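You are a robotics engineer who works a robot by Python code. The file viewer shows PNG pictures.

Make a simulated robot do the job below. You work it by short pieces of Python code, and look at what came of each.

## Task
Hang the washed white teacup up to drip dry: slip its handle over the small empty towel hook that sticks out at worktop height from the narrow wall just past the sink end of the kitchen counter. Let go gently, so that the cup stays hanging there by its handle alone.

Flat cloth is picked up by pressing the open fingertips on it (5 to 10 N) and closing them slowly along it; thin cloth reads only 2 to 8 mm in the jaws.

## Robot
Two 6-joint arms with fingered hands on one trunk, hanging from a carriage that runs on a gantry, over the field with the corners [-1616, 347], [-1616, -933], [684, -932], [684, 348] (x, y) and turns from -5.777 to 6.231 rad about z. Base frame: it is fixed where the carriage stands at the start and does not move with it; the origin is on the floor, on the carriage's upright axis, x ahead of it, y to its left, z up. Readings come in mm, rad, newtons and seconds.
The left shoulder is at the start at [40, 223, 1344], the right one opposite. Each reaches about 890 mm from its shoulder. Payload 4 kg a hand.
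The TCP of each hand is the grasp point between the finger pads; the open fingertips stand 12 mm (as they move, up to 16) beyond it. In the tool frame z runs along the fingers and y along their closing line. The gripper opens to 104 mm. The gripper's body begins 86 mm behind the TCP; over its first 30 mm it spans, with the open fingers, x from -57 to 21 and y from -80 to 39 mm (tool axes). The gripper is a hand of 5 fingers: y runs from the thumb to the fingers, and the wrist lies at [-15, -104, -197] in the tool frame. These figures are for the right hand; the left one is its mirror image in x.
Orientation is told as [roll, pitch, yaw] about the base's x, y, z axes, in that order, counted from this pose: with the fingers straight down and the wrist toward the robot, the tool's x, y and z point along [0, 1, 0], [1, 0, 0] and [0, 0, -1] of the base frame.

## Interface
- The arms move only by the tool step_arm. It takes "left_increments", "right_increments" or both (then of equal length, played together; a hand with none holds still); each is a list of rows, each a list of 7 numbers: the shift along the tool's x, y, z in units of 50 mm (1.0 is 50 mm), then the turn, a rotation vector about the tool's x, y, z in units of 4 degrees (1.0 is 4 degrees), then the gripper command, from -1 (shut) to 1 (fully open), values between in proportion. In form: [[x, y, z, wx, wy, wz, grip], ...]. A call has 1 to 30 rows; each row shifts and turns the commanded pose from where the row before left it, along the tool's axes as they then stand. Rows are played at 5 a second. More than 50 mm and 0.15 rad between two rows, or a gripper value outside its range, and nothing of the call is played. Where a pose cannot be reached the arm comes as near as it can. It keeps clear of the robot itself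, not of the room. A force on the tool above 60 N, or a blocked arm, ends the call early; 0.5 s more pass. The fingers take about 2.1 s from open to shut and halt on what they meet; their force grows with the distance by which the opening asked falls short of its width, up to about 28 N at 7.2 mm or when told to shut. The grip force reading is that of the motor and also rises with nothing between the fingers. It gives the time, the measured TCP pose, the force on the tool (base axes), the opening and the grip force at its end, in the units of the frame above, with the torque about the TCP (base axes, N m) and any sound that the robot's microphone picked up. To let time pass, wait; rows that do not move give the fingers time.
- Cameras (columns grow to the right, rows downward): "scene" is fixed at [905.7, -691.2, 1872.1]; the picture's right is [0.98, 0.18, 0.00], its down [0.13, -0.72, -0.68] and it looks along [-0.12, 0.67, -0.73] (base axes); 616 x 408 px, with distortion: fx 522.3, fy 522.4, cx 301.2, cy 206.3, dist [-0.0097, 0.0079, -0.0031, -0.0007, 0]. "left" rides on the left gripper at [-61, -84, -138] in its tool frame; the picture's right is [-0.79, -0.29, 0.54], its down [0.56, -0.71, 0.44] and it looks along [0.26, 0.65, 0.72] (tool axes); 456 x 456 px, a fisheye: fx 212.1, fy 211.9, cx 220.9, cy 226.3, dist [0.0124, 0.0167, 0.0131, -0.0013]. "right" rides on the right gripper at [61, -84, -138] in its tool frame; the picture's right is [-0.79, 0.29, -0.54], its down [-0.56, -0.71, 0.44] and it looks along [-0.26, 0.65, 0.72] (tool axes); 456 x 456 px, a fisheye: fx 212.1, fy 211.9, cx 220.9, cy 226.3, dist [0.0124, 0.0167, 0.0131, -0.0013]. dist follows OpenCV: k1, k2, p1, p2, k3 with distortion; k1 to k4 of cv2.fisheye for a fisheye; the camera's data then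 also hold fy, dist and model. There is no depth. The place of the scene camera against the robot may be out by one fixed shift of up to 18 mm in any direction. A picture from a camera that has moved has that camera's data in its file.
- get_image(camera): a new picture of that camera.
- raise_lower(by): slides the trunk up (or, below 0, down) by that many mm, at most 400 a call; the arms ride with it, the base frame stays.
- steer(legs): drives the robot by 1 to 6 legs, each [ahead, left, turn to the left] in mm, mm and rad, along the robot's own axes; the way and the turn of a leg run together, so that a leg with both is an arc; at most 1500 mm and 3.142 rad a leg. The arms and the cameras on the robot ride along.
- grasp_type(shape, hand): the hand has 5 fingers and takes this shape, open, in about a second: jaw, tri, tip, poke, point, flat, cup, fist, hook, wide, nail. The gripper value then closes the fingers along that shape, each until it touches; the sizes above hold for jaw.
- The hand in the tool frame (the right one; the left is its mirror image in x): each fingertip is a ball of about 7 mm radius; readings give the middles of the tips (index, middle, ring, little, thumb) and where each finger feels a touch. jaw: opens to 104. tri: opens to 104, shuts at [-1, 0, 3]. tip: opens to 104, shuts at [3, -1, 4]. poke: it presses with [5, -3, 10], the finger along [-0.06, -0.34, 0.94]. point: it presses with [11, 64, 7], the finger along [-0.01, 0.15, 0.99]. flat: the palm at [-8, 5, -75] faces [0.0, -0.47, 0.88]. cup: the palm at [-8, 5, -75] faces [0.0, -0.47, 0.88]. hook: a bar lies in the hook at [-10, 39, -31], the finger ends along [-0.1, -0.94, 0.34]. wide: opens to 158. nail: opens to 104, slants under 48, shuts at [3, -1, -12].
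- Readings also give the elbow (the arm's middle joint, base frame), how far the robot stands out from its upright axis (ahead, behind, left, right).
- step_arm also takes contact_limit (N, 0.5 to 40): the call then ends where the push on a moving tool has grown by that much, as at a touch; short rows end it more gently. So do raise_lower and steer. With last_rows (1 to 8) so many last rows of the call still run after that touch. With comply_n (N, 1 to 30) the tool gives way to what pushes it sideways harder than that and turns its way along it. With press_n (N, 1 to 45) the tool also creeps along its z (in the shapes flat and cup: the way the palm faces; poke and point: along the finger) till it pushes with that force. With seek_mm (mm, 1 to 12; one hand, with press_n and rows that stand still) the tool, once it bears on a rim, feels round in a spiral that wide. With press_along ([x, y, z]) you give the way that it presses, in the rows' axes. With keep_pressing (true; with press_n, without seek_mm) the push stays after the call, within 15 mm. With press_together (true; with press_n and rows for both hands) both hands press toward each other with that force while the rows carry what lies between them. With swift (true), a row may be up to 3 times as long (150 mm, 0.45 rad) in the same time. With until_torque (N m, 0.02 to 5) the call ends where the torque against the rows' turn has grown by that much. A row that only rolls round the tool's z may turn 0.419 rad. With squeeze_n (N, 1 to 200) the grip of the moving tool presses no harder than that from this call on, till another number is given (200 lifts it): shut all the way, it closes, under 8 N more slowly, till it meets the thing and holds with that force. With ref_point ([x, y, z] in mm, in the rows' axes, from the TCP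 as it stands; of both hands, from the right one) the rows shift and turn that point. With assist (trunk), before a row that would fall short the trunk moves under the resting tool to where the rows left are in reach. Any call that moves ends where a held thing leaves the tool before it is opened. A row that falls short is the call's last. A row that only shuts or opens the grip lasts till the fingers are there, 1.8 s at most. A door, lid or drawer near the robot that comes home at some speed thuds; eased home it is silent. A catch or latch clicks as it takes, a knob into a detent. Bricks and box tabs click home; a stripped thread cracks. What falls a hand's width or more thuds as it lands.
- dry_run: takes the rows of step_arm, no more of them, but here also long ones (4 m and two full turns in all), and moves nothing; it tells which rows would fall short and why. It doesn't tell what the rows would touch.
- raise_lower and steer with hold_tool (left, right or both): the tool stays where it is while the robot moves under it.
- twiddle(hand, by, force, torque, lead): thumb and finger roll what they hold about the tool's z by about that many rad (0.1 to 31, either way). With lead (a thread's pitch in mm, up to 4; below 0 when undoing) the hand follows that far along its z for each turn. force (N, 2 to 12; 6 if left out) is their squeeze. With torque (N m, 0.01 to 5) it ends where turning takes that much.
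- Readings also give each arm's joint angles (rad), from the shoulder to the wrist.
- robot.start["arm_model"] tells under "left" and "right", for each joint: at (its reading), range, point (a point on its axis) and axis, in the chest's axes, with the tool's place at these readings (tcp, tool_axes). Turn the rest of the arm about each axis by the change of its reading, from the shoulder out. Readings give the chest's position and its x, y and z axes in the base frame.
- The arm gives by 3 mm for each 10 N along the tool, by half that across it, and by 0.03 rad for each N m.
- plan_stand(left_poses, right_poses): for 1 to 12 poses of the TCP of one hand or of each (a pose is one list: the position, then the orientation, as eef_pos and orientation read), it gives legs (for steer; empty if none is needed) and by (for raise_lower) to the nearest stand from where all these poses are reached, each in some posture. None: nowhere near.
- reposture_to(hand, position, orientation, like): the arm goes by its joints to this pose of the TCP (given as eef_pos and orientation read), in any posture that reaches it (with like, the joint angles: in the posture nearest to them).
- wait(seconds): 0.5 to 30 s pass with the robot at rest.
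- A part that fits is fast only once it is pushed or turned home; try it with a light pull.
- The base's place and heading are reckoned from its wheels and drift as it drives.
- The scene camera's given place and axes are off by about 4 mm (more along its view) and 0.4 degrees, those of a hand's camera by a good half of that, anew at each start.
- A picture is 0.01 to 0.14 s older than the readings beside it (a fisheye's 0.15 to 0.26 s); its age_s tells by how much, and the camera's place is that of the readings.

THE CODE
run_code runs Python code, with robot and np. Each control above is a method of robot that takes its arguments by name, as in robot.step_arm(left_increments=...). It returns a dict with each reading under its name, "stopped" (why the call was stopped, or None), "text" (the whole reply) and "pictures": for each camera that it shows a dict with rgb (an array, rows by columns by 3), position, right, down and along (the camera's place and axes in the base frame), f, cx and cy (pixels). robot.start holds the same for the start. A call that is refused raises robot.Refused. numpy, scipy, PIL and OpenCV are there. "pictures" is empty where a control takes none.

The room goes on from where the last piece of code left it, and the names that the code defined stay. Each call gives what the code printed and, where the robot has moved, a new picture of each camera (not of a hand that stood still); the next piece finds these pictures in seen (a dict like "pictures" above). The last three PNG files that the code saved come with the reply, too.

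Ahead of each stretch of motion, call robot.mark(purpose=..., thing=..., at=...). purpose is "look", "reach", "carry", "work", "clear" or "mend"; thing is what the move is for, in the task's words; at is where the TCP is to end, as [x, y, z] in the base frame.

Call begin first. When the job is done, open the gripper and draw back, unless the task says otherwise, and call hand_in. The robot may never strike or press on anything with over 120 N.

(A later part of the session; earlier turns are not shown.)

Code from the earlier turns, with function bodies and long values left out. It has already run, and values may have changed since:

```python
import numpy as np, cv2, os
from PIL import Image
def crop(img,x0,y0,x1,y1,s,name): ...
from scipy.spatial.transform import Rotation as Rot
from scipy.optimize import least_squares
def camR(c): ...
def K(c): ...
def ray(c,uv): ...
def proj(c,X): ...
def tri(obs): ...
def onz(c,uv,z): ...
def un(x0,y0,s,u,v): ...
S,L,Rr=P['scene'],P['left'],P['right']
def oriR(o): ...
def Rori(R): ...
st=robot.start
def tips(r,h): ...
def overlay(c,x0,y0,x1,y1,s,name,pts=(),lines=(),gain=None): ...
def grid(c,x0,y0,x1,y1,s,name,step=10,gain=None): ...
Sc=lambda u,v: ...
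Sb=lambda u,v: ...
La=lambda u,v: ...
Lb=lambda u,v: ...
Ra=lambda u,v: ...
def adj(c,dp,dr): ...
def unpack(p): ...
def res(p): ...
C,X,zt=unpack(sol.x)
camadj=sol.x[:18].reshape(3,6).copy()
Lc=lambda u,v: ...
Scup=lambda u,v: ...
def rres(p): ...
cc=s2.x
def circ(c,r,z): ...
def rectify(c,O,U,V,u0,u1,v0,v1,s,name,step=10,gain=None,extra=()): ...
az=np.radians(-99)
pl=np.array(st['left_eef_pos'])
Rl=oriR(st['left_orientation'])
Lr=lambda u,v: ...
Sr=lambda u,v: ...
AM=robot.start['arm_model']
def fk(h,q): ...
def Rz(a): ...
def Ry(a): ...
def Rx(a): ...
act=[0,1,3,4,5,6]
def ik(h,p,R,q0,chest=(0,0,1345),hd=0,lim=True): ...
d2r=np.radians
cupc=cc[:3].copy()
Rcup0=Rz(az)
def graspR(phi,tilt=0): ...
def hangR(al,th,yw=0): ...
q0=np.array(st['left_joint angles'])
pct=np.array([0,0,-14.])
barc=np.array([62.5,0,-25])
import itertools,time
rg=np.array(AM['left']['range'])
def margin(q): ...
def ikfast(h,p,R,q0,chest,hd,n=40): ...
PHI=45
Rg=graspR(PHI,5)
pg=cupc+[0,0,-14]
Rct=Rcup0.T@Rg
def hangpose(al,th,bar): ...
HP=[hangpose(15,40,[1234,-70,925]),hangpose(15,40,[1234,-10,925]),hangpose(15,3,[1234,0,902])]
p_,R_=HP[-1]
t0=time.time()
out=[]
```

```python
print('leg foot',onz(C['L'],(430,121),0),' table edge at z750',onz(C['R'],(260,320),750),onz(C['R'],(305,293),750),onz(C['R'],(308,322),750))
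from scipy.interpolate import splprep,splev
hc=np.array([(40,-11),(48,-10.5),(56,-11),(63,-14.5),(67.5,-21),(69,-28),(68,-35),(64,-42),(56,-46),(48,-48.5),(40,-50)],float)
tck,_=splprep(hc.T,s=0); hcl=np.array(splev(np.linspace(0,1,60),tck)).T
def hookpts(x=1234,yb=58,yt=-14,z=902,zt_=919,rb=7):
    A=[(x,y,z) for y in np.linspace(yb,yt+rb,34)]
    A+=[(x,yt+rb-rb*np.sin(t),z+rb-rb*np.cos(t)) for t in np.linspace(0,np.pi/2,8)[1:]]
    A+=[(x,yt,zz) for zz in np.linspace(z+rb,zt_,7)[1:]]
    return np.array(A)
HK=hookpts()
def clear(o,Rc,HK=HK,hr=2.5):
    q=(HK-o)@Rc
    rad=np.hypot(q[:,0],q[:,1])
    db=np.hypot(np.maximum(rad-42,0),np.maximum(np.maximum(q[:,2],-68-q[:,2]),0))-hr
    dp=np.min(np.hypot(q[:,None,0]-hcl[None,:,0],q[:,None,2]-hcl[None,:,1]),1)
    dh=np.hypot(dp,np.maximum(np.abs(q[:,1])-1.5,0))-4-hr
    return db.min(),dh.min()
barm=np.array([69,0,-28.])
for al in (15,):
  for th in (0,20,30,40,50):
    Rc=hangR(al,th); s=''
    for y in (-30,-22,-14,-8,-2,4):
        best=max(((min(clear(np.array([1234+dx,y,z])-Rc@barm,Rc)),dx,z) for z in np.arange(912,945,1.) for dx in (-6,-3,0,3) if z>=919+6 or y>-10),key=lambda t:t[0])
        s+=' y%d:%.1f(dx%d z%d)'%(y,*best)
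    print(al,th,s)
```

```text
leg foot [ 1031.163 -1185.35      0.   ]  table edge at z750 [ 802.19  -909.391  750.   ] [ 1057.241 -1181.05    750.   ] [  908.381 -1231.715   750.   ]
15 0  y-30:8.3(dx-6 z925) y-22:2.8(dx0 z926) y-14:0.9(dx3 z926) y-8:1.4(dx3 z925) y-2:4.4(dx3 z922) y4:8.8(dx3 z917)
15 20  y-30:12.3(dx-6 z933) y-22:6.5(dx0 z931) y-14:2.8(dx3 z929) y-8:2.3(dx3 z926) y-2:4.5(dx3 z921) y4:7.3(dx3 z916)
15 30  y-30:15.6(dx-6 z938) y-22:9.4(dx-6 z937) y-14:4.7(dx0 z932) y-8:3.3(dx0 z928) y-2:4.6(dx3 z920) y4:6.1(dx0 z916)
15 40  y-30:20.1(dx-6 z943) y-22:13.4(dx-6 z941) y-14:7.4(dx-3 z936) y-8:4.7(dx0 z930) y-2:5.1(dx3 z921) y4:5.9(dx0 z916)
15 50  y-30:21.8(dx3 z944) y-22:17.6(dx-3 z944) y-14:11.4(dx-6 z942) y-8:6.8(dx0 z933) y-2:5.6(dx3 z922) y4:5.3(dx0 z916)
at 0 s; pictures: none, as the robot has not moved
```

```python
rectify(C['L'],[1359,0,0],[0,-1,0],[0,0,1],-300,2200,0,2000,.4,'a.png',step=200,gain=.8)
for PHI in (35,42):
    Rg=graspR(PHI,5); Rct=Rcup0.T@Rg
    HP=[hangpose(17,42,[1234,-70,925]),hangpose(17,42,[1234,-10,925]),hangpose(17,4,[1234,0,902])]
    p_,R_=HP[-1]; HP.append((p_-R_[:,2]*60,R_))
    out=[]
    for hdg in (-.3,-.15,0,.15):
      for x in (450,500,550,600):
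        for y in (-400,-450,-500,-550,-600):
          for z in (1345,1280,1220,1160):
            rh=np.array([x,y,0])+Rz(hdg)@[668,-424,0]
            if rh[0]>1270: continue
            q=np.array([0.4,.4,0,1.2,-2.3,.8,-.5]); ms=[];ok=True;qs=[]
            for p,Rt in HP:
                q,e,el=ikfast('left',p,Rt,q,np.array([x,y,z]),hdg)
                if e>1 or q[5]<0: ok=False;break
                ms.append(min(margin(q),q[5]-.1,q[3]-.4)); qs.append(q.round(2))
            if ok: out.append((float(round(min(ms),2)),hdg,x,y,z,qs[1],qs[2],el.round(),rh.round()[:2]))
    out.sort(key=lambda o:-o[0])
    print('PHI',PHI)
    for o in out[:14]: print(*o)
    for hdg,x,y in [(0,0,-200),(0,0,-250),(0,50,-250),(0,0,-300),(0,50,-300),(0,50,-350),(0,0,-400),(-.15,0,-200)]:
      for z in (1345,1250):
        q,e,el=ikfast('left',pg,Rg,q0,np.array([x,y,z]),hdg)
        print(round(margin(q),2),hdg,x,y,z,q.round(2),el.round(),round(e,1))
```

```text
PHI 35
0.53 0 600 -600 1160 [ 0.31  0.97  0.    1.14 -1.69  1.01 -0.61] [ 0.24  0.96  0.    1.27 -2.34  0.82 -0.58] [ 663.  -53. 1042.] [ 1268. -1024.]
0.51 0 600 -600 1220 [ 0.29  0.88  0.    1.03 -1.68  0.94 -0.75] [ 0.24  0.86  0.    1.14 -2.36  0.7  -0.68] [ 665.  -77. 1051.] [ 1268. -1024.]
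0.48 -0.15 550 -550 1160 [ 0.12  1.11  0.    1.21 -1.58  0.84 -0.47] [ 0.12  1.08  0.    1.33 -2.38  0.8  -0.31] [ 692.    0. 1116.] [ 1147. -1069.]
0.44 0 550 -600 1160 [ 0.56  0.83  0.    0.92 -1.86  1.09 -0.71] [ 0.46  0.82  0.    1.07 -2.43  0.85 -0.73] [658. -86. 987.] [ 1218. -1024.]
0.44 0 600 -600 1280 [ 0.31  0.78  0.    0.86 -1.66  0.88 -0.93] [ 0.27  0.75  0.    0.95 -2.32  0.56 -0.85] [ 673. -105. 1070.] [ 1268. -1024.]
0.43 -0.3 450 -550 1160 [ 0.35  1.06  0.    0.83 -1.61  0.91 -0.65] [ 0.3   1.05  0.    0.97 -2.32  0.73 -0.52] [ 671.  -35. 1075.] [  963. -1152.]
0.43 -0.15 550 -550 1220 [ 0.13  0.99  0.    1.1  -1.61  0.8  -0.61] [ 0.13  0.96  0.    1.21 -2.44  0.7  -0.4 ] [ 678.  -19. 1092.] [ 1147. -1069.]
0.4 -0.15 500 -550 1160 [ 0.42  0.94  0.    0.99 -1.79  0.99 -0.57] [ 0.36  0.92  0.    1.13 -2.46  0.84 -0.52] [ 659.  -32. 1020.] [ 1097. -1069.]
0.4 -0.15 550 -550 1280 [ 0.17  0.87  0.    0.95 -1.6   0.76 -0.79] [ 0.17  0.84  0.    1.03 -2.45  0.56 -0.53] [ 677.  -48. 1096.] [ 1147. -1069.]
0.4 -0.15 550 -600 1220 [ 0.21  1.    0.    0.91 -1.5   0.86 -0.81] [ 0.17  0.98  0.    1.02 -2.24  0.61 -0.64] [ 679.  -68. 1096.] [ 1147. -1119.]
0.39 -0.3 450 -500 1160 [ 0.29  1.05  0.    1.02 -1.71  0.88 -0.45] [ 0.27  1.02  0.    1.14 -2.47  0.83 -0.33] [ 673.   10. 1061.] [  963. -1102.]
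0.39 -0.15 500 -550 1220 [ 0.41  0.86  0.    0.87 -1.76  0.9  -0.71] [ 0.36  0.83  0.    0.98 -2.47  0.7  -0.6 ] [ 661.  -54. 1041.] [ 1097. -1069.]
0.39 0 550 -600 1220 [ 0.53  0.77  0.    0.79 -1.83  1.   -0.85] [ 0.46  0.74  0.    0.91 -2.41  0.7  -0.84] [ 663. -107. 1018.] [ 1218. -1024.]
0.39 0 600 -550 1160 [ 0.26  0.95  0.    1.31 -1.79  0.99 -0.44] [ 0.21  0.92  0.    1.44 -2.48  0.91 -0.42] [ 663.   -8. 1030.] [1268. -974.]
0.12 0 0 -200 1345 [ 0.09  0.83  0.    1.93 -2.74  1.6  -2.15] [  90.  277. 1116.] 0.0
0.21 0 0 -200 1250 [ 0.25  0.96  0.    2.02 -2.57  1.8  -2.12] [ 119.  304. 1065.] 0.0
0.25 0 0 -250 1345 [ 0.05  0.98  0.    1.82 -2.61  1.46 -2.14] [  80.  258. 1154.] 0.0
0.39 0 0 -250 1250 [ 0.18  1.13  0.    1.91 -2.43  1.61 -2.11] [  96.  285. 1112.] 0.1
0.37 0 50 -250 1345 [-0.17  1.21  0.    1.95 -2.49  1.34 -1.91] [  99.  295. 1219.] 0.0
0.48 0 50 -250 1250 [-0.17  1.6   0.    2.03 -2.18  1.27 -1.74] [ 121.  317. 1253.] 0.0
0.36 0 0 -300 1345 [ 0.02  1.09  0.    1.7  -2.5   1.31 -2.18] [  73.  228. 1186.] 0.0
0.56 0 0 -300 1250 [ 0.1   1.28  0.    1.79 -2.3   1.43 -2.13] [  80.  253. 1155.] 0.1
0.5 0 50 -300 1345 [-0.28  1.38  0.    1.83 -2.36  1.12 -1.9 ] [ 101.  261. 1274.] 0.0
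0.6 0 50 -300 1250 [-0.16  1.54  0.    1.92 -2.14  1.22 -1.89] [ 171.  244. 1348.] 43.7
0.47 0 50 -350 1345 [-0.68  1.84  0.    1.67 -2.15  0.66 -1.64] [ 171.  205. 1397.] 0.0
0.62 0 50 -350 1250 [ 0.07  1.32  0.    1.8  -2.18  1.39 -2.17] [ 133.  213. 1293.] 60.1
0.55 0 0 -400 1345 [ 0.    1.2   0.    1.4  -2.31  1.08 -2.4 ] [  71.  143. 1219.] 0.0
0.68 0 0 -400 1250 [-0.02  1.45  0.    1.49 -2.09  1.13 -2.33] [  69.  164. 1207.] 0.0
0.38 -0.15 0 -200 1345 [-0.22  1.27  0.    1.97 -2.49  1.37 -1.72] [ 129.  338. 1239.] 0.0
0.47 -0.15 0 -200 1250 [-0.29  1.76  0.    2.04 -2.12  1.21 -1.5 ] [ 153.  350. 1239.] 13.0
PHI 42
0.44 -0.15 500 -600 1160 [ 0.47  0.96  0.    0.84 -1.78  0.97 -0.79] [ 0.39  0.94  0.    0.97 -2.41  0.72 -0.73] [ 659.  -78. 1027.] [ 1097. -1119.]
0.43 -0.3 450 -550 1160 [ 0.32  1.08  0.    0.89 -1.67  0.86 -0.66] [ 0.28  1.05  0.    1.01 -2.43  0.71 -0.51] [ 671.  -35. 1075.] [  963. -1152.]
0.43 0 600 -600 1160 [ 0.28  0.98  0.    1.18 -1.75  0.96 -0.64] [ 0.22  0.96  0.    1.31 -2.43  0.79 -0.59] [ 661.  -53. 1043.] [ 1268. -1024.]
0.42 0 600 -600 1280 [ 0.28  0.79  0.    0.92 -1.72  0.82 -0.96] [ 0.25  0.75  0.    0.98 -2.44  0.52 -0.84] [ 671. -105. 1069.] [ 1268. -1024.]
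0.4 -0.15 550 -600 1220 [ 0.17  1.01  0.    0.97 -1.56  0.79 -0.83] [ 0.15  0.98  0.    1.06 -2.37  0.58 -0.62] [ 678.  -68. 1097.] [ 1147. -1119.]
0.4 0 600 -600 1220 [ 0.26  0.89  0.    1.07 -1.75  0.89 -0.78] [ 0.22  0.85  0.    1.17 -2.46  0.67 -0.68] [ 663.  -77. 1051.] [ 1268. -1024.]
0.37 -0.15 550 -550 1160 [ 0.1   1.13  0.    1.25 -1.67  0.8  -0.47] [ 0.1   1.08  0.    1.37 -2.49  0.8  -0.32] [ 690.   -0. 1110.] [ 1147. -1069.]
0.37 -0.15 550 -600 1160 [ 0.15  1.13  0.    1.08 -1.54  0.84 -0.68] [ 0.12  1.1   0.    1.19 -2.33  0.69 -0.5 ] [ 694.  -49. 1127.] [ 1147. -1119.]
0.36 0 550 -600 1220 [ 0.5   0.77  0.    0.85 -1.88  0.95 -0.88] [ 0.43  0.74  0.    0.95 -2.5   0.66 -0.85] [ 660. -107. 1016.] [ 1218. -1024.]
0.35 -0.3 450 -550 1220 [ 0.34  0.97  0.    0.75 -1.65  0.79 -0.82] [ 0.32  0.94  0.    0.84 -2.46  0.58 -0.61] [ 670.  -57. 1077.] [  963. -1152.]
0.35 0 550 -600 1160 [ 0.52  0.84  0.    0.98 -1.92  1.05 -0.74] [ 0.44  0.81  0.    1.11 -2.51  0.81 -0.76] [655. -86. 986.] [ 1218. -1024.]
0.33 -0.3 500 -550 1220 [-0.02  1.12  0.    1.02 -1.44  0.64 -0.7 ] [ 0.03  1.08  0.    1.11 -2.46  0.58 -0.31] [ 707.  -27. 1148.] [ 1013. -1152.]
0.33 -0.15 550 -600 1280 [ 0.23  0.89  0.    0.8  -1.54  0.76 -1.02] [ 0.22  0.85  0.    0.84 -2.32  0.44 -0.83] [ 682.  -97. 1100.] [ 1147. -1119.]
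0.31 -0.15 500 -550 1160 [ 0.4   0.95  0.    1.04 -1.86  0.95 -0.59] [ 0.34  0.92  0.    1.16 -2.55  0.82 -0.54] [ 658.  -32. 1019.] [ 1097. -1069.]
0.19 0 0 -200 1345 [ 0.06  0.87  0.    1.92 -2.67  1.51 -2.24] [  84.  287. 1127.] 0.0
0.31 0 0 -200 1250 [ 0.22  1.01  0.    2.01 -2.49  1.7  -2.19] [ 109.  315. 1078.] 0.0
0.32 0 0 -250 1345 [ 0.02  1.02  0.    1.81 -2.54  1.36 -2.24] [  74.  266. 1165.] 0.0
0.51 0 0 -250 1250 [ 0.14  1.19  0.    1.9  -2.35  1.5  -2.19] [  87.  293. 1128.] 0.0
0.43 0 50 -250 1345 [-0.22  1.27  0.    1.94 -2.44  1.21 -1.98] [  97.  302. 1240.] 0.0
0.5 0 50 -250 1250 [-0.44  1.97  0.    2.01 -2.05  0.87 -1.61] [ 127.  316. 1274.] 12.1
0.44 0 0 -300 1345 [-0.02  1.13  0.    1.69 -2.43  1.22 -2.29] [  67.  234. 1197.] 0.0
0.65 0 0 -300 1250 [ 0.04  1.35  0.    1.77 -2.22  1.3  -2.22] [  73.  259. 1176.] 0.0
0.56 0 50 -300 1345 [-0.35  1.47  0.    1.81 -2.3   0.97 -1.96] [ 106.  265. 1301.] 0.0
0.6 0 50 -300 1250 [ 0.04  1.32  0.    1.91 -2.17  1.39 -2.18] [ 133.  263. 1293.] 49.6
0.61 0 50 -350 1345 [-0.54  1.66  0.    1.66 -2.14  0.7  -1.96] [ 160.  209. 1386.] 7.5
0.69 0 50 -350 1250 [ 0.06  1.32  0.    1.79 -2.13  1.32 -2.3 ] [ 133.  213. 1292.] 72.6
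0.46 0 0 -400 1345 [-0.03  1.22  0.    1.38 -2.22  1.   -2.54] [  67.  146. 1226.] 0.0
0.63 0 0 -400 1250 [-0.34  1.71  0.    1.45 -1.79  0.8  -2.37] [  84.  164. 1284.] 0.0
0.43 -0.15 0 -200 1345 [-0.28  1.35  0.    1.97 -2.44  1.24 -1.77] [ 131.  345. 1265.] 0.0
0.46 -0.15 0 -200 1250 [-0.03  1.39  0.    2.05 -2.23  1.48 -1.86] [ 173.  339. 1311.] 27.9
at 0 s; pictures: a.png
```

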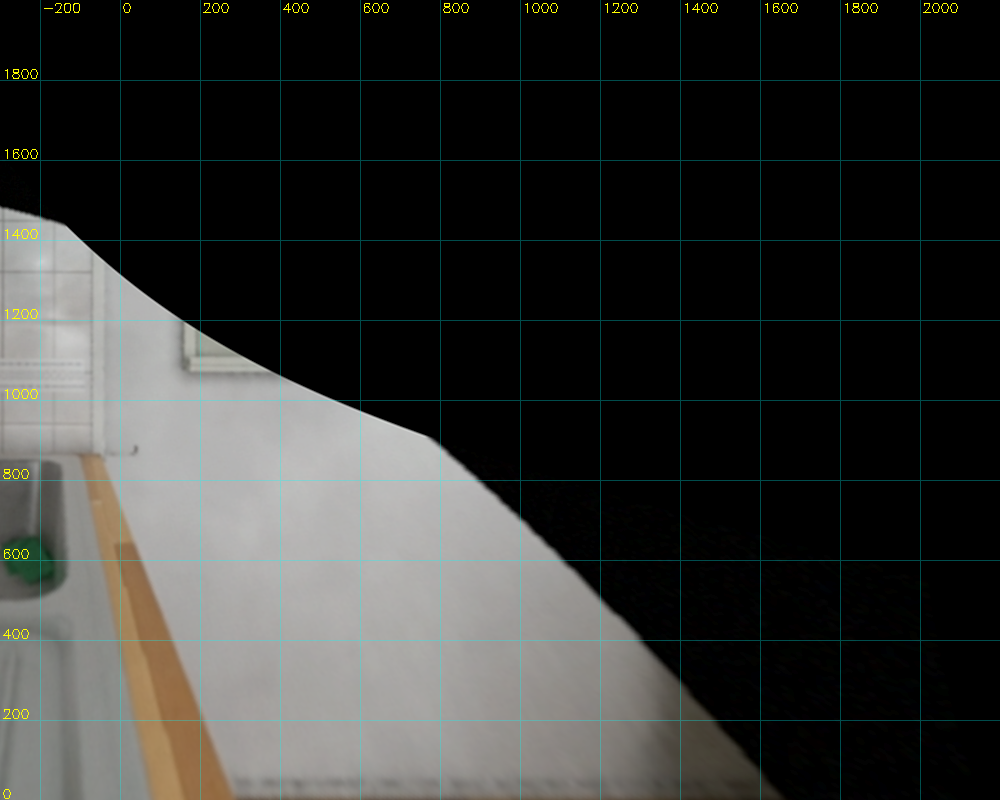

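```python
PHI=37; TILT=5
Rg=graspR(PHI,TILT); print(Rori(Rg), Rg[:,2])
q=q0.copy()
for y in np.linspace(0,-250,6):
    q,e,el=ikfast('left',pl,Rl,q,np.array([0,y,1345]),0); print(round(y),q.round(2),el.round(),round(e,1))
from scipy.spatial.transform import Slerp
def slerp(Ra_,Rb_,t): return Ra_@Rot.from_rotvec(t*Rot.from_matrix(Ra_.T@Rb_).as_rotvec()).as_matrix()
for t in np.linspace(0,1,5):
    q,e,el=ikfast('left',pl+(pg-pl)*t,slerp(Rl,Rg,t),q,np.array([0,-250,1345]),0); print(t,q.round(2),el.round(),round(e,1))
print(robot.plan_stand(left_poses=[list(pg)+list(Rori(Rg))]))
```

```text
[-0.     0.087  0.768] [-0.063 -0.061 -0.996]
0 [ 0.05  0.53  0.    2.36 -2.71  1.68 -2.78] [  85.  396. 1050.] 0.0
-50 [ 0.    0.83  0.    2.29 -2.5   1.48 -2.63] [  71.  427. 1113.] 0.0
-100 [-0.1   1.14  0.    2.21 -2.34  1.21 -2.52] [  56.  435. 1199.] 0.0
-150 [-0.31  1.54  0.    2.12 -2.22  0.82 -2.35] [  65.  417. 1324.] 0.0
-200 [-0.48  1.77  0.    2.   -1.93  0.47 -2.52] [  53.  360. 1271.] 77.7
-250 [-0.53  1.76  0.    1.87 -1.75  0.39 -2.74] [  53.  310. 1269.] 92.8
0.0 [-0.53  1.76  0.    1.87 -1.75  0.39 -2.74] [  53.  310. 1269.] 92.8
0.25 [-0.54  1.81  0.    1.87 -1.99  0.46 -2.3 ] [  54.  313. 1284.] 59.6
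0.5 [-0.71  2.08  0.    1.89 -2.35  0.5  -1.51] [ 172.  274. 1452.] 0.2
0.75 [-0.89  2.35  0.    1.85 -2.4   0.5  -1.01] [ 248.  218. 1473.] 0.1
1.0 [-1.    2.49  0.    1.76 -2.23  0.49 -0.87] [ 287.  181. 1467.] 0.0
{'stopped': None, 'text': 'legs: []\nby: 0.0', 'legs': [], 'by': 0.0, 'pictures': {}}
at 0 s; pictures: scene
```

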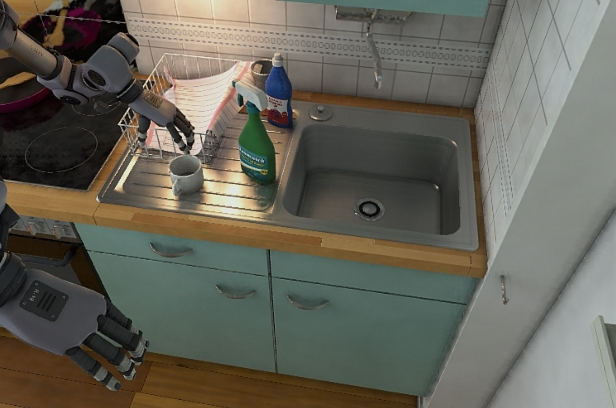

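```python
def cond(q):
    m=AM['left'];AX=np.array(m['axis']); PT=np.array(m['point']); at=np.array(m['at'])
    Rm=np.eye(3); t=np.zeros(3); W=[];Q=[]
    for i in act:
        ax=AX[i]/np.linalg.norm(AX[i]); W.append(Rm@ax); Q.append(Rm@PT[i]+t)
        Ri=cv2.Rodrigues(ax*(q[i]-at[i]))[0]; t=Rm@(PT[i]-Ri@PT[i])+t; Rm=Rm@Ri
    a_=Rm@np.array(m['tcp'])+t; W=np.array(W);Q=np.array(Q)
    return np.linalg.svd(np.vstack([np.cross(W,Q[-1]-Q).T,200*W.T]))[1][-1]
out=[]
for hdg in (0,.15,.3,.45):
  for x in (-100,-50,0,50,100):
    for y in (-150,-200,-250,-300,-350):
        q=q0.copy(); cs=[];ms=[];ok=True
        seq=[(pl,Rl,np.array([x*t,y*t,1345]),hdg*t) for t in (.33,.66,1)]
        ch=np.array([x,y,1345])
        seq+=[(pl+(pg+[0,0,40]-pl)*t,slerp(Rl,Rg,t),ch,hdg) for t in (.5,1)]+[(pg,Rg,ch,hdg),(pg+[0,-30,70],Rg,ch,hdg)]
        qs=[]
        for p,Rt,c_,h_ in seq:
            q,e,el=ikfast('left',p,Rt,q,c_,h_)
            if e>1: ok=False;break
            cs.append(cond(q)); ms.append(margin(q)); qs.append(q.round(2))
        if ok and min(ms)>0: out.append((round(min(ms[2:]),2),round(min(cs)),hdg,x,y,qs[2],qs[5]))
out.sort(key=lambda o:-min(o[0],.3)*o[1])
for o in out[:20]: print(*o)
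```

```text
0.11 21 0 -50 -250 [-0.28  1.5   0.    1.72 -1.84  0.67 -2.9 ] [ 0.22  0.82  0.    1.68 -2.71  1.48 -2.34]
0.03 57 0 -50 -200 [-0.11  1.29  0.    1.86 -2.07  0.93 -2.8 ] [ 0.23  0.7   0.    1.78 -2.83  1.59 -2.32]
0.03 36 0.15 50 -200 [-0.25  1.42  0.    2.05 -2.09  0.82 -2.69] [ 0.11  0.65  0.    2.01 -2.84  1.65 -2.35]
at 0 s; pictures: none, as the robot has not moved
```

```python
out=[]
rel=pl-np.array([0,0,0])
for hdg in (.45,.55,.65,.77):
  for hx in (380,410,440):
    for hy in (150,180,210):
        ch=np.array([hx,hy,0])-Rz(hdg)@np.array([pl[0],pl[1],0]); ch[2]=1345
        p0=np.array([hx,hy,pl[2]]); R0_=Rz(hdg)@Rl
        q=q0.copy(); cs=[];ms=[];ok=True;qs=[]
        seq=[(p0+(pg+[0,0,35]-p0)*t,slerp(R0_,Rg,t)) for t in (.5,1)]+[(pg,Rg),(pg+[0,0,50],Rg)]
        for p,Rt in seq:
            q,e,el=ikfast('left',p,Rt,q,ch,hdg)
            if e>1: ok=False;break
            cs.append(cond(q)); ms.append(margin(q)); qs.append(q.round(2))
        if ok: print(round(min(ms),2),round(min(cs)),hdg,hx,hy,ch.round(),qs[2],el.round())
```

```text
-0.15 101 0.45 380 150 [ 115. -226. 1345.] [ 0.2   0.32  0.    1.99 -3.01  1.66 -2.76] [ 114.  149. 1043.]
-0.24 97 0.45 380 180 [ 115. -196. 1345.] [ 0.17  0.22  0.    2.05 -3.1   1.69 -2.79] [ 123.  147. 1030.]
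-0.35 93 0.45 380 210 [ 115. -166. 1345.] [ 0.13  0.11  0.    2.11 -3.21  1.71 -2.84] [ 132.  136. 1019.]
-0.07 98 0.45 410 150 [ 145. -226. 1345.] [ 0.14  0.41  0.    2.06 -2.93  1.66 -2.69] [ 111.  169. 1049.]
-0.17 95 0.45 410 180 [ 145. -196. 1345.] [ 0.11  0.31  0.    2.13 -3.03  1.7  -2.73] [ 121.  166. 1033.]
-0.28 87 0.45 410 210 [ 145. -166. 1345.] [ 0.07  0.19  0.    2.19 -3.14  1.73 -2.78] [ 131.  155. 1019.]
0.01 94 0.45 440 150 [ 175. -226. 1345.] [ 0.06  0.51  0.    2.13 -2.85  1.64 -2.62] [ 105.  191. 1062.]
-0.08 91 0.45 440 180 [ 175. -196. 1345.] [ 0.04  0.41  0.    2.2  -2.95  1.69 -2.65] [ 116.  190. 1043.]
-0.2 83 0.45 440 210 [ 175. -166. 1345.] [ 0.    0.29  0.    2.26 -3.06  1.73 -2.71] [ 128.  179. 1024.]
-0.1 103 0.55 380 150 [ 154. -251. 1345.] [ 0.21  0.31  0.    1.97 -2.96  1.63 -2.84] [ 118.  122. 1043.]
-0.19 99 0.55 380 180 [ 154. -221. 1345.] [ 0.17  0.22  0.    2.04 -3.05  1.67 -2.86] [ 126.  122. 1030.]
-0.28 94 0.55 380 210 [ 154. -191. 1345.] [ 0.13  0.12  0.    2.11 -3.14  1.69 -2.91] [ 136.  114. 1019.]
-0.02 100 0.55 410 150 [ 184. -251. 1345.] [ 0.14  0.41  0.    2.04 -2.88  1.62 -2.78] [ 112.  140. 1050.]
-0.1 96 0.55 410 180 [ 184. -221. 1345.] [ 0.11  0.32  0.    2.11 -2.97  1.67 -2.8 ] [ 121.  142. 1035.]
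-0.2 91 0.55 410 210 [ 184. -191. 1345.] [ 0.07  0.22  0.    2.18 -3.06  1.7  -2.85] [ 132.  135. 1021.]
0.07 96 0.55 440 150 [ 214. -251. 1345.] [ 0.07  0.52  0.    2.1  -2.8   1.59 -2.7 ] [ 103.  160. 1064.]
-0.02 93 0.55 440 180 [ 214. -221. 1345.] [ 0.04  0.43  0.    2.17 -2.88  1.65 -2.72] [ 113.  164. 1047.]
-0.11 87 0.55 440 210 [ 214. -191. 1345.] [ 0.    0.33  0.    2.25 -2.97  1.7  -2.77] [ 124.  160. 1029.]
-0.06 104 0.65 380 150 [ 195. -271. 1345.] [ 0.21  0.3   0.    1.96 -2.92  1.6  -2.93] [ 124.   95. 1043.]
-0.13 100 0.65 380 180 [ 195. -241. 1345.] [ 0.17  0.23  0.    2.04 -2.99  1.64 -2.94] [ 132.   98. 1030.]
-0.22 96 0.65 380 210 [ 195. -211. 1345.] [ 0.12  0.14  0.    2.11 -3.08  1.67 -2.98] [ 142.   94. 1019.]
0.03 101 0.65 410 150 [ 225. -271. 1345.] [ 0.15  0.41  0.    2.02 -2.83  1.59 -2.87] [ 116.  111. 1050.]
-0.04 98 0.65 410 180 [ 225. -241. 1345.] [ 0.11  0.33  0.    2.1  -2.9   1.64 -2.88] [ 124.  116. 1037.]
-0.13 94 0.65 410 210 [ 225. -211. 1345.] [ 0.06  0.24  0.    2.17 -2.99  1.67 -2.91] [ 134.  115. 1023.]
0.12 98 0.65 440 150 [ 255. -271. 1345.] [ 0.09  0.52  0.    2.07 -2.74  1.56 -2.8 ] [ 105.  128. 1066.]
0.05 95 0.65 440 180 [ 255. -241. 1345.] [ 0.05  0.45  0.    2.15 -2.81  1.61 -2.8 ] [ 112.  137. 1050.]
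-0.03 91 0.65 440 210 [ 255. -211. 1345.] [ 0.    0.37  0.    2.23 -2.89  1.66 -2.83] [ 123.  138. 1034.]
-0.04 106 0.77 380 150 [ 247. -290. 1345.] [ 0.22  0.29  0.    1.94 -2.86  1.58 -3.04] [ 136.   63. 1042.]
-0.06 101 0.77 380 180 [ 247. -260. 1345.] [ 0.17  0.23  0.    2.03 -2.93  1.62 -3.04] [ 142.   69. 1031.]
-0.14 97 0.77 380 210 [ 247. -230. 1345.] [ 0.11  0.16  0.    2.11 -3.    1.65 -3.06] [ 151.   69. 1019.]
0.02 103 0.77 410 150 [ 277. -290. 1345.] [ 0.16  0.4   0.    1.99 -2.77  1.56 -2.98] [ 126.   76. 1050.]
0.02 99 0.77 410 180 [ 277. -260. 1345.] [ 0.11  0.34  0.    2.08 -2.83  1.6  -2.98] [ 131.   85. 1038.]
-0.04 95 0.77 410 210 [ 277. -230. 1345.] [ 0.06  0.27  0.    2.16 -2.9   1.64 -2.99] [ 139.   89. 1026.]
0.08 100 0.77 440 150 [ 307. -290. 1345.] [ 0.1   0.52  0.    2.03 -2.68  1.52 -2.92] [ 113.   90. 1066.]
0.1 97 0.77 440 180 [ 307. -260. 1345.] [ 0.05  0.47  0.    2.12 -2.73  1.57 -2.9 ] [ 117.  102. 1054.]
0.06 93 0.77 440 210 [ 307. -230. 1345.] [ 0.    0.41  0.    2.21 -2.8   1.61 -2.91] [ 124.  110. 1040.]
at 0 s; pictures: none, as the robot has not moved
```

```python
def run_seq(seq,q=None,show=False):
    q=q0.copy() if q is None else q.copy(); cs=[];ms=[]
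    for p,Rt,c_,h_ in seq:
        q,e,el=ikfast('left',p,Rt,q,np.array(c_,float),h_)
        cs.append(cond(q)); ms.append(margin(q) if e<1 else -9)
        if show: print(np.round(p),np.round(c_),q.round(2),el.round(),round(e,1),round(cs[-1]),round(ms[-1],2))
    return np.array(ms),np.array(cs),q
c0=np.array([0,0,1345.])
for ph,tx,ty in itertools.product((37,44),(0,5),(-10,0,10)):
    Rg_=graspR(ph,tx)@Ry(d2r(ty)); best=[]
    for hdg,x,y in itertools.product((-.15,0,.15),(-100,-60,-20,20,60),(-120,-160,-200,-240)):
        ch=np.array([x,y,1345.])
        seq=[(pl,Rl,c0+(ch-c0)*t,hdg*t) for t in (.33,.66,1)]+[(pl+(pg+[0,0,35]-pl)*t,slerp(Rl,Rg_,t),ch,hdg) for t in (.5,1)]+[(pg,Rg_,ch,hdg),(pg+[0,0,40],Rg_,ch,hdg)]
        ms,cs,_=run_seq(seq)
        if cs.min()>35: best.append((round(ms.min(),2),round(cs.min()),hdg,x,y))
    print(ph,tx,ty,sorted(best)[::-1][:2])
print('three-step')
pA=np.array([445,200,1003.]); RA=slerp(Rl,Rg,.15)
ch=np.array([0,-260,1345.])
_=run_seq([(pA,RA,c0,0)]+[(pA,RA,c0+(ch-c0)*t,0) for t in (.33,.66,1)]+[(pA+(pg+[0,0,30]-pA)*t,slerp(RA,Rg,t),ch,0) for t in (.5,1)]+[(pg,Rg,ch,0),(pg+[0,0,40],Rg,ch,0)],show=True)
```

```text
37 0 -10 [(np.float64(0.11), 68, 0, -60, -200), (np.float64(0.08), 72, 0.15, 20, -200)]
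37 0 0 [(np.float64(0.03), 51, 0, -60, -240), (np.float64(-0.0), 58, 0.15, 20, -240)]
37 0 10 [(np.float64(-0.18), 51, 0, -60, -240), (np.float64(-0.23), 58, 0.15, 20, -240)]
37 5 -10 [(np.float64(0.16), 45, 0, -20, -160), (np.float64(0.15), 68, 0, -60, -200)]
37 5 0 [(np.float64(0.06), 51, 0, -60, -240), (np.float64(0.03), 58, 0.15, 20, -240)]
37 5 10 [(np.float64(-0.11), 51, 0, -60, -240), (np.float64(-0.16), 58, 0.15, 20, -240)]
44 0 -10 [(np.float64(0.16), 45, 0, -20, -160), (np.float64(0.15), 68, 0, -60, -200)]
44 0 0 [(np.float64(0.06), 51, 0, -60, -240), (np.float64(0.03), 58, 0.15, 20, -240)]
44 0 10 [(np.float64(-0.09), 51, 0, -60, -240), (np.float64(-0.14), 58, 0.15, 20, -240)]
44 5 -10 [(np.float64(0.24), 45, 0, -20, -160), (np.float64(0.2), 60, -0.15, -100, -120)]
44 5 0 [(np.float64(0.09), 68, 0, -60, -200), (np.float64(0.06), 51, 0, -60, -240)]
44 5 10 [(np.float64(-0.03), 51, 0, -60, -240), (np.float64(-0.08), 58, 0.15, 20, -240)]
three-step
[ 445.  200. 1003.] [   0.    0. 1345.] [ 0.11  0.25  0.    2.25 -2.99  1.72 -2.9 ] [ 108.  308. 1017.] 0.0 98 -0.13
[ 445.  200. 1003.] [   0.  -86. 1345.] [ 0.09  0.68  0.    2.15 -2.63  1.53 -2.69] [  94.  354. 1081.] 0.0 102 0.23
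[ 445.  200. 1003.] [   0. -172. 1345.] [-0.02  1.05  0.    2.01 -2.36  1.21 -2.62] [  67.  350. 1174.] 0.0 84 0.39
[ 445.  200. 1003.] [   0. -260. 1345.] [-0.22  1.39  0.    1.8  -2.07  0.81 -2.67] [  56.  301. 1277.] 0.0 45 0.33
[447. 207. 998.] [   0. -260. 1345.] [-0.07  1.23  0.    1.84 -2.32  1.14 -2.36] [  62.  287. 1228.] 0.0 71 0.55
[449. 214. 993.] [   0. -260. 1345.] [ 0.06  1.07  0.    1.83 -2.51  1.45 -2.15] [  80.  265. 1183.] 0.1 91 0.36
[449. 214. 963.] [   0. -260. 1345.] [ 0.03  1.01  0.    1.8  -2.57  1.4  -2.17] [  76.  255. 1164.] 0.0 100 0.29
[ 449.  214. 1003.] [   0. -260. 1345.] [ 0.07  1.09  0.    1.84 -2.49  1.46 -2.15] [  82.  268. 1189.] 0.0 88 0.38
at 0 s; pictures: none, as the robot has not moved
```

```python
PHI=40; TILT=5
Rg=graspR(PHI,TILT); Rct=Rcup0.T@Rg
ch=np.array([-40,-215,1345.])
seq=[(pl,Rl,c0+(ch-c0)*t,0) for t in (.33,.66,1)]+[(pl+(pg+[0,0,35]-pl)*t,slerp(Rl,Rg,t),ch,0) for t in (.33,.66,1)]+[(pg,Rg,ch,0),(pg+[0,0,50],Rg,ch,0)]
ms,cs,qa=run_seq(seq,show=True)
chH=np.array([575,-590,1235.])
HP=[hangpose(17,42,[1234,-90,935]),hangpose(17,42,[1234,-10,925]),hangpose(17,20,[1234,0,910]),hangpose(17,4,[1234,0,902])]
p_,R_=HP[-1]; HP.append((p_-R_[:,2]*70,R_))
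print('hang'); ms,cs,qb=run_seq([(p,R,chH,0) for p,R in HP],q=np.array([0.4,.8,0,1.0,-1.8,.8,-.7]),show=True)
qb=ikfast('left',*HP[0],np.array([0.4,.8,0,1.0,-1.8,.8,-.7]),chH,0)[0]
for t in np.linspace(0,1,9):
    q=qa+(qb-qa)*t; p,R,pts=fk('left',q); print(round(t,2),(p+chH).round(),R[:,2].round(2),(pts[3]+chH).round(),round(cond(q)))
```

```text
[ 402.  223. 1021.] [ -13.  -71. 1345.] [ 0.01  0.9   0.    2.22 -2.45  1.4  -2.64] [  59.  422. 1131.] 0.0 84 0.29
[ 402.  223. 1021.] [ -26. -142. 1345.] [-0.09  1.21  0.    2.06 -2.24  1.08 -2.62] [  33.  403. 1221.] 0.0 63 0.38
[ 402.  223. 1021.] [ -40. -215. 1345.] [-0.26  1.47  0.    1.85 -1.98  0.74 -2.73] [  21.  350. 1305.] 0.0 29 0.27
[ 418.  220. 1013.] [ -40. -215. 1345.] [-0.02  1.19  0.    1.87 -2.26  1.12 -2.57] [  28.  327. 1216.] 0.0 74 0.43
[ 433.  217. 1006.] [ -40. -215. 1345.] [ 0.12  1.    0.    1.86 -2.47  1.39 -2.44] [  53.  297. 1163.] 0.1 98 0.39
[449. 214. 998.] [ -40. -215. 1345.] [ 0.24  0.82  0.    1.82 -2.69  1.6  -2.32] [  84.  261. 1125.] 0.1 113 0.17
[449. 214. 963.] [ -40. -215. 1345.] [ 0.19  0.78  0.    1.78 -2.74  1.53 -2.34] [  76.  250. 1111.] 0.0 120 0.12
[ 449.  214. 1013.] [ -40. -215. 1345.] [ 0.26  0.84  0.    1.83 -2.67  1.63 -2.32] [  88.  265. 1131.] 0.0 110 0.2
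hang
[1205. -128.  893.] [ 575. -590. 1235.] [ 0.29  0.76  0.    1.25 -2.02  0.93 -0.51] [ 716. -131. 1004.] 0.0 93 0.85
[1205.  -48.  883.] [ 575. -590. 1235.] [ 0.37  0.8   0.    0.96 -1.81  0.92 -0.82] [ 731. -120. 1023.] 0.0 88 0.92
[1205.  -19.  857.] [ 575. -590. 1235.] [ 0.34  0.79  0.    1.01 -2.16  0.75 -0.83] [ 725. -123. 1017.] 0.2 72 0.7
[1205.   -4.  846.] [ 575. -590. 1235.] [ 0.32  0.77  0.    1.06 -2.49  0.66 -0.75] [ 723. -128. 1010.] 0.1 64 0.37
[1137.    1.  861.] [ 575. -590. 1235.] [ 0.03  0.97  0.    1.34 -2.42  0.65 -0.49] [ 652.  -82. 1043.] 0.0 63 0.44
0.0 [1064. -161.  903.] [-0.07 -0.06 -1.  ] [ 703. -110. 1021.] 110
0.12 [1085. -173.  895.] [ 0.05 -0.25 -0.97] [ 705. -113. 1019.] 116
0.25 [1106. -182.  892.] [ 0.19 -0.41 -0.89] [ 706. -115. 1017.] 121
0.38 [1127. -187.  891.] [ 0.35 -0.53 -0.77] [ 708. -118. 1014.] 125
0.5 [1147. -187.  893.] [ 0.5  -0.59 -0.63] [ 710. -120. 1012.] 126
0.62 [1165. -180.  895.] [ 0.66 -0.58 -0.48] [ 711. -123. 1010.] 118
0.75 [1182. -168.  897.] [ 0.8  -0.51 -0.33] [ 713. -126. 1008.] 110
0.88 [1195. -150.  896.] [ 0.9  -0.37 -0.21] [ 714. -128. 1006.] 102
1.0 [1205. -128.  893.] [ 0.97 -0.19 -0.13] [ 716. -131. 1004.] 93
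at 0 s; pictures: none, as the robot has not moved
```

```python
LOG=[]
def show(r):
    print('stopped:',r['stopped'])
    for k in r:
        if k.startswith('left_') or k in('time','chest position','robot x, y, heading','right_eef_pos') or 'sound' in k: print(' ',k,r[k])
    LOG.append(r); return r
robot.mark(purpose='reach',thing='white teacup',at=[449,214,963])
r=robot.grasp_type(shape='tri',hand='left'); print(r['text'])
r=show(robot.steer(legs=[[-42,-208,0]],hold_tool='left'))
```

```text
time: 0.9
left_eef_pos: [402.1, 223.4, 1020.8]
left_orientation: [0.0, 0.0, -0.001]
left_ft_force: [-0.2, -0.6, -0.1]
left_ft_torque: [0.01, 0.0, -0.01]
left_finger_gap: 103.8
left_gripper_force: 0.0
left_shape: tri
left_fingertips: [[-10.8, 57.9, 2.7], [10.5, 58.6, 3.9], [26.5, -7.3, -50.9], [42.5, -11.7, -54.5], [0.1, -59.6, 2.2]]
left_joint angles: [0.058, 0.524, 0.0, 2.358, -2.709, 1.689, -2.777]
left_elbow: [83.9, 397.9, 1047.3]
right_eef_pos: [591.5, -423.9, 1265.9]
right_orientation: [-0.001, 0.0, -0.001]
right_ft_force: [-0.3, -0.1, 0.1]
right_ft_torque: [0.02, -0.01, 0.01]
right_finger_gap: 103.6
right_gripper_force: 0.1
right_shape: jaw
right_fingertips: [[10.6, 57.7, 3.5], [-9.9, 58.9, 4.3], [-31.2, 59.1, 0.1], [-54.6, 55.6, -18.3], [-0.1, -59.3, 2.3]]
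right_joint angles: [0.998, 0.461, 0.0, 1.658, 0.476, -2.002, 0.044]
right_elbow: [314.8, -378.1, 1200.7]
trunk travel left (down, up): [-757.0, 43.0]
robot x, y, heading: [1.8, 2.5, -0.001]
stands out: [669.0, 94.0, 469.0, 487.0]
chest position: [0.0, -1.4, 1345.2]
chest axes: [[1.0, 0.0, 0.0], [0.0, 1.0, 0.0], [0.0, 0.0, 1.0]]
stopped: None
  time 5.8
  left_eef_pos [403.5, 222.2, 1021.6]
  left_orientation [0.0, 0.0, -0.001]
  left_ft_force [0.3, -0.1, -0.3]
  left_ft_torque [-0.02, 0.0, -0.02]
  left_finger_gap 103.8
  left_gripper_force 0.2
  left_shape tri
  left_fingertips [[-10.8, 57.9, 2.7], [10.5, 58.6, 3.9], [25.8, -6.1, -54.9], [42.1, -10.1, -61.6], [-0.1, -60.0, 2.0]]
  left_joint angles [-0.188, 1.4, 0.0, 1.861, -2.023, 0.826, -2.749]
  left_elbow [18.3, 353.2, 1280.7]
  right_eef_pos [550.3, -634.3, 1265.4]
  robot x, y, heading [-43.3, -209.1, -0.0]
  chest position [-42.3, -209.1, 1343.8]
at 6 s; pictures: scene, right
```

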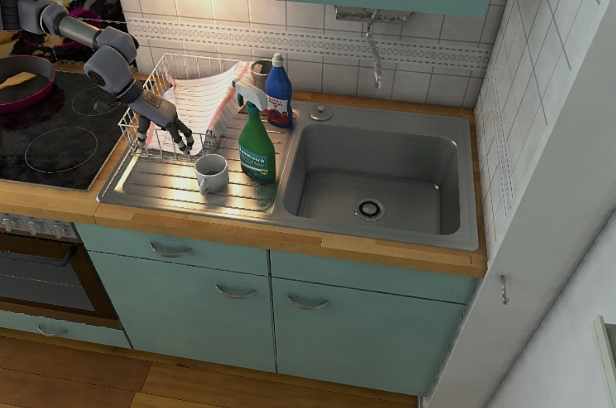

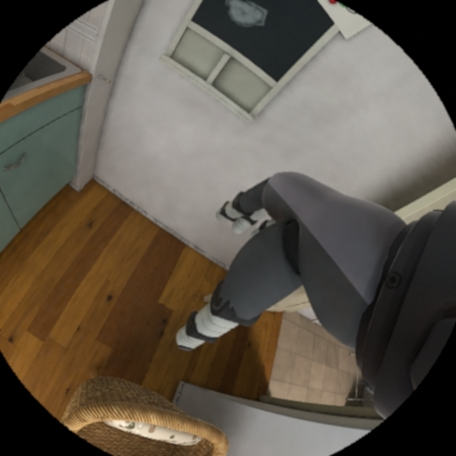

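```python
print(r['text'])
g=robot.get_image(camera='left'); print(g.keys()); 
L1=g['pictures']['left']; S1=robot.get_image(camera='scene')['pictures']['scene']
print(L1['position'],L1['age_s'])
grid(L1,0,0,456,456,2,'a.png')
grid(S1,110,90,310,230,6,'b.png')
d=np.abs(S1['rgb'].astype(int)-S['rgb'].astype(int)).sum(2)
Image.fromarray(cv2.resize(np.clip(d*2,0,255).astype(np.uint8),None,fx=2,fy=2)).save('c.png')
```

```text
time: 5.8
left_eef_pos: [403.5, 222.2, 1021.6]
left_orientation: [0.0, 0.0, -0.001]
left_ft_force: [0.3, -0.1, -0.3]
left_ft_torque: [-0.02, 0.0, -0.02]
left_finger_gap: 103.8
left_gripper_force: 0.2
left_shape: tri
left_fingertips: [[-10.8, 57.9, 2.7], [10.5, 58.6, 3.9], [25.8, -6.1, -54.9], [42.1, -10.1, -61.6], [-0.1, -60.0, 2.0]]
left_joint angles: [-0.188, 1.4, 0.0, 1.861, -2.023, 0.826, -2.749]
left_elbow: [18.3, 353.2, 1280.7]
right_eef_pos: [550.3, -634.3, 1265.4]
right_orientation: [-0.001, 0.0, -0.001]
right_ft_force: [0.8, -0.1, 0.1]
right_ft_torque: [0.05, 0.02, -0.03]
right_finger_gap: 103.6
right_gripper_force: 0.1
right_shape: jaw
right_fingertips: [[10.6, 57.7, 3.5], [-9.9, 58.9, 4.3], [-31.2, 59.1, 0.1], [-54.6, 55.6, -18.3], [-0.1, -59.3, 2.3]]
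right_joint angles: [0.998, 0.461, 0.0, 1.658, 0.476, -2.002, 0.044]
right_elbow: [274.6, -586.1, 1204.8]
trunk travel left (down, up): [-757.0, 43.0]
robot x, y, heading: [-43.3, -209.1, -0.0]
stands out: [668.0, 94.0, 629.0, 487.0]
chest position: [-42.3, -209.1, 1343.8]
chest axes: [[1.0, -0.0004, 0.0], [0.0004, 1.0, 0.0001], [0.0, -0.0001, 1.0]]
dict_keys(['stopped', 'text', 'taken', 'pictures'])
[ 320.1  162.3 1159.9] 0.255
at 6 s; pictures: a.png, b.png, c.png
```

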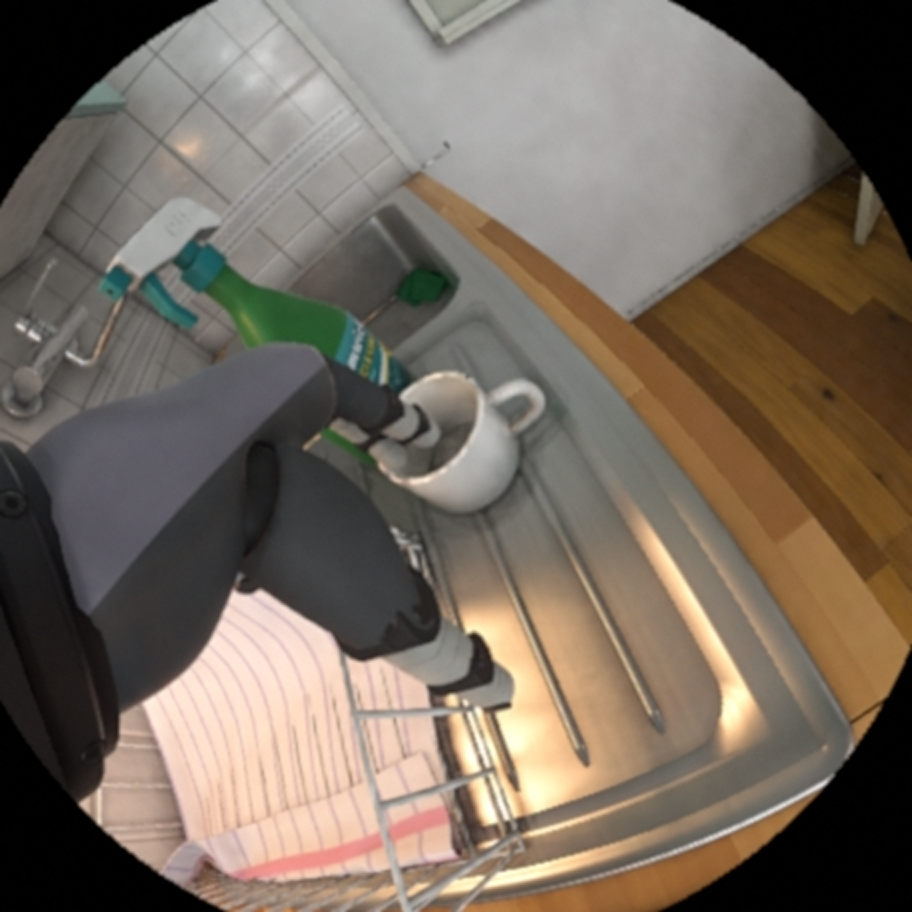

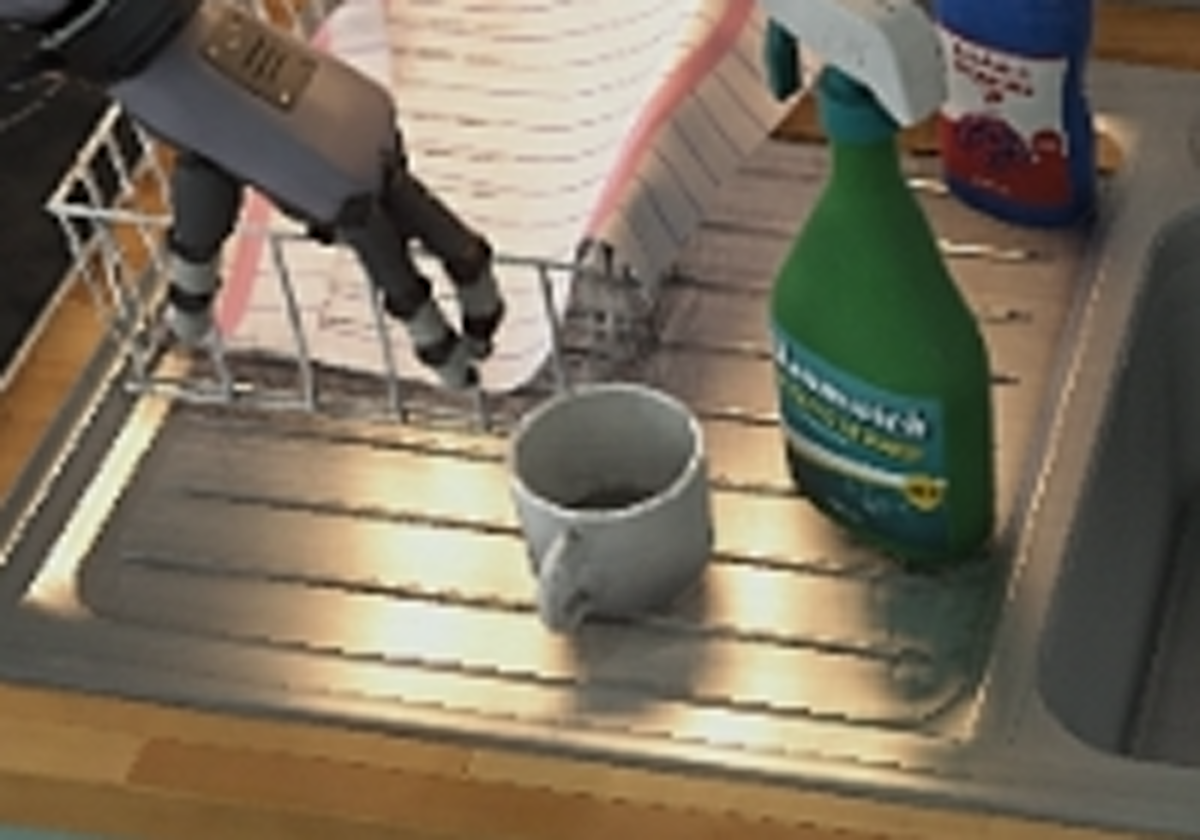

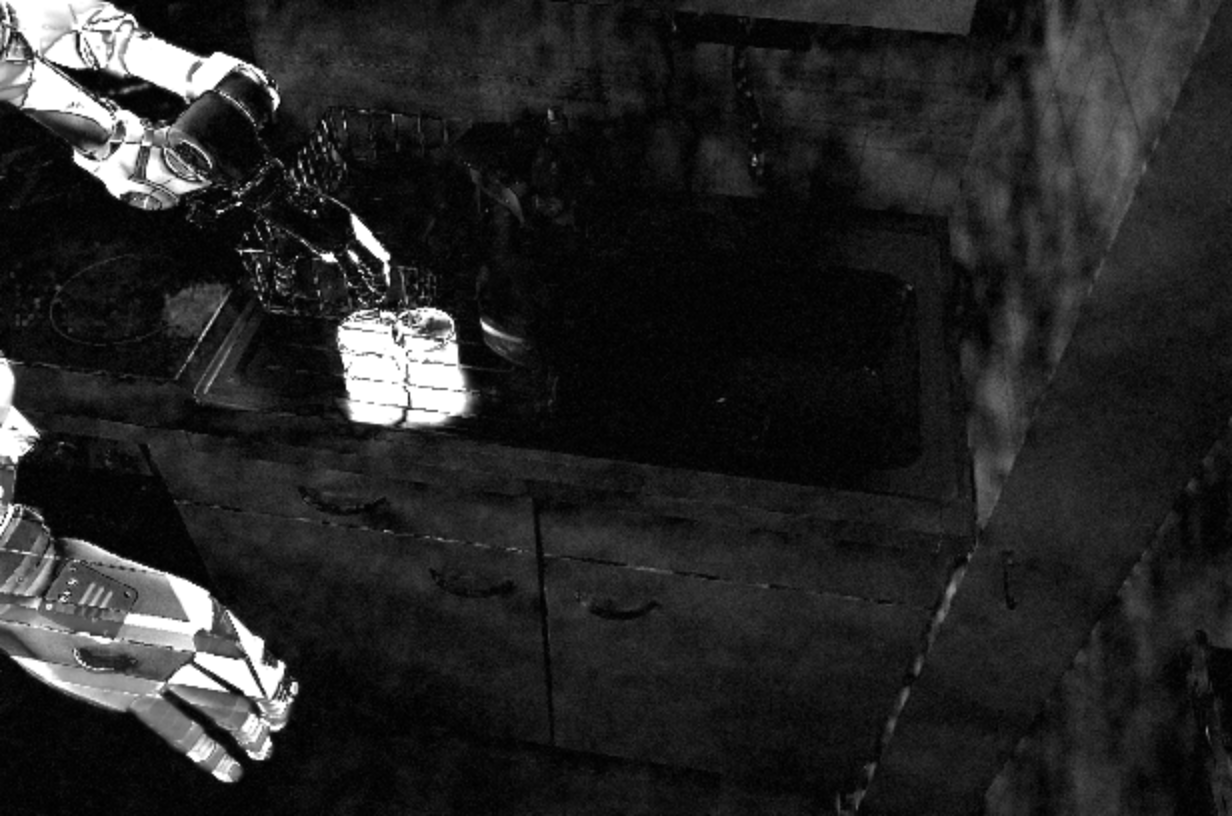

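```python
RL0=camR(L); dpl=RL0.T@camadj[1,:3]; drl=RL0.T@camadj[1,3:]
def fixL(c): Rm=camR(c); return adj(c,Rm@dpl,Rm@drl)
def fixS(c): return adj(c,camadj[0,:3],camadj[0,3:])
L1c=fixL(L1); S1c=fixS(S1)
grid(L1,170,165,290,275,8,'a.png')
grid(S1,175,135,255,215,10,'b.png')
# handeye from readings
for rr,c in ((st,L),(r,L1)):
    Rt=oriR(rr['left_orientation']); print(Rt.T@(c['position']-rr['left_eef_pos']), Rot.from_matrix(Rt.T@camR(c)).as_rotvec())
overlay(L1c,300,200,456,420,4,'c.png',pts=[X[:3]])
```

```text
[ -60.483  -83.04  -140.7  ] [-0.612 -0.828 -2.46 ]
[ -59.983  -83.34  -138.3  ] [-0.614 -0.827 -2.458]
at 6 s; pictures: a.png, b.png, c.png
```

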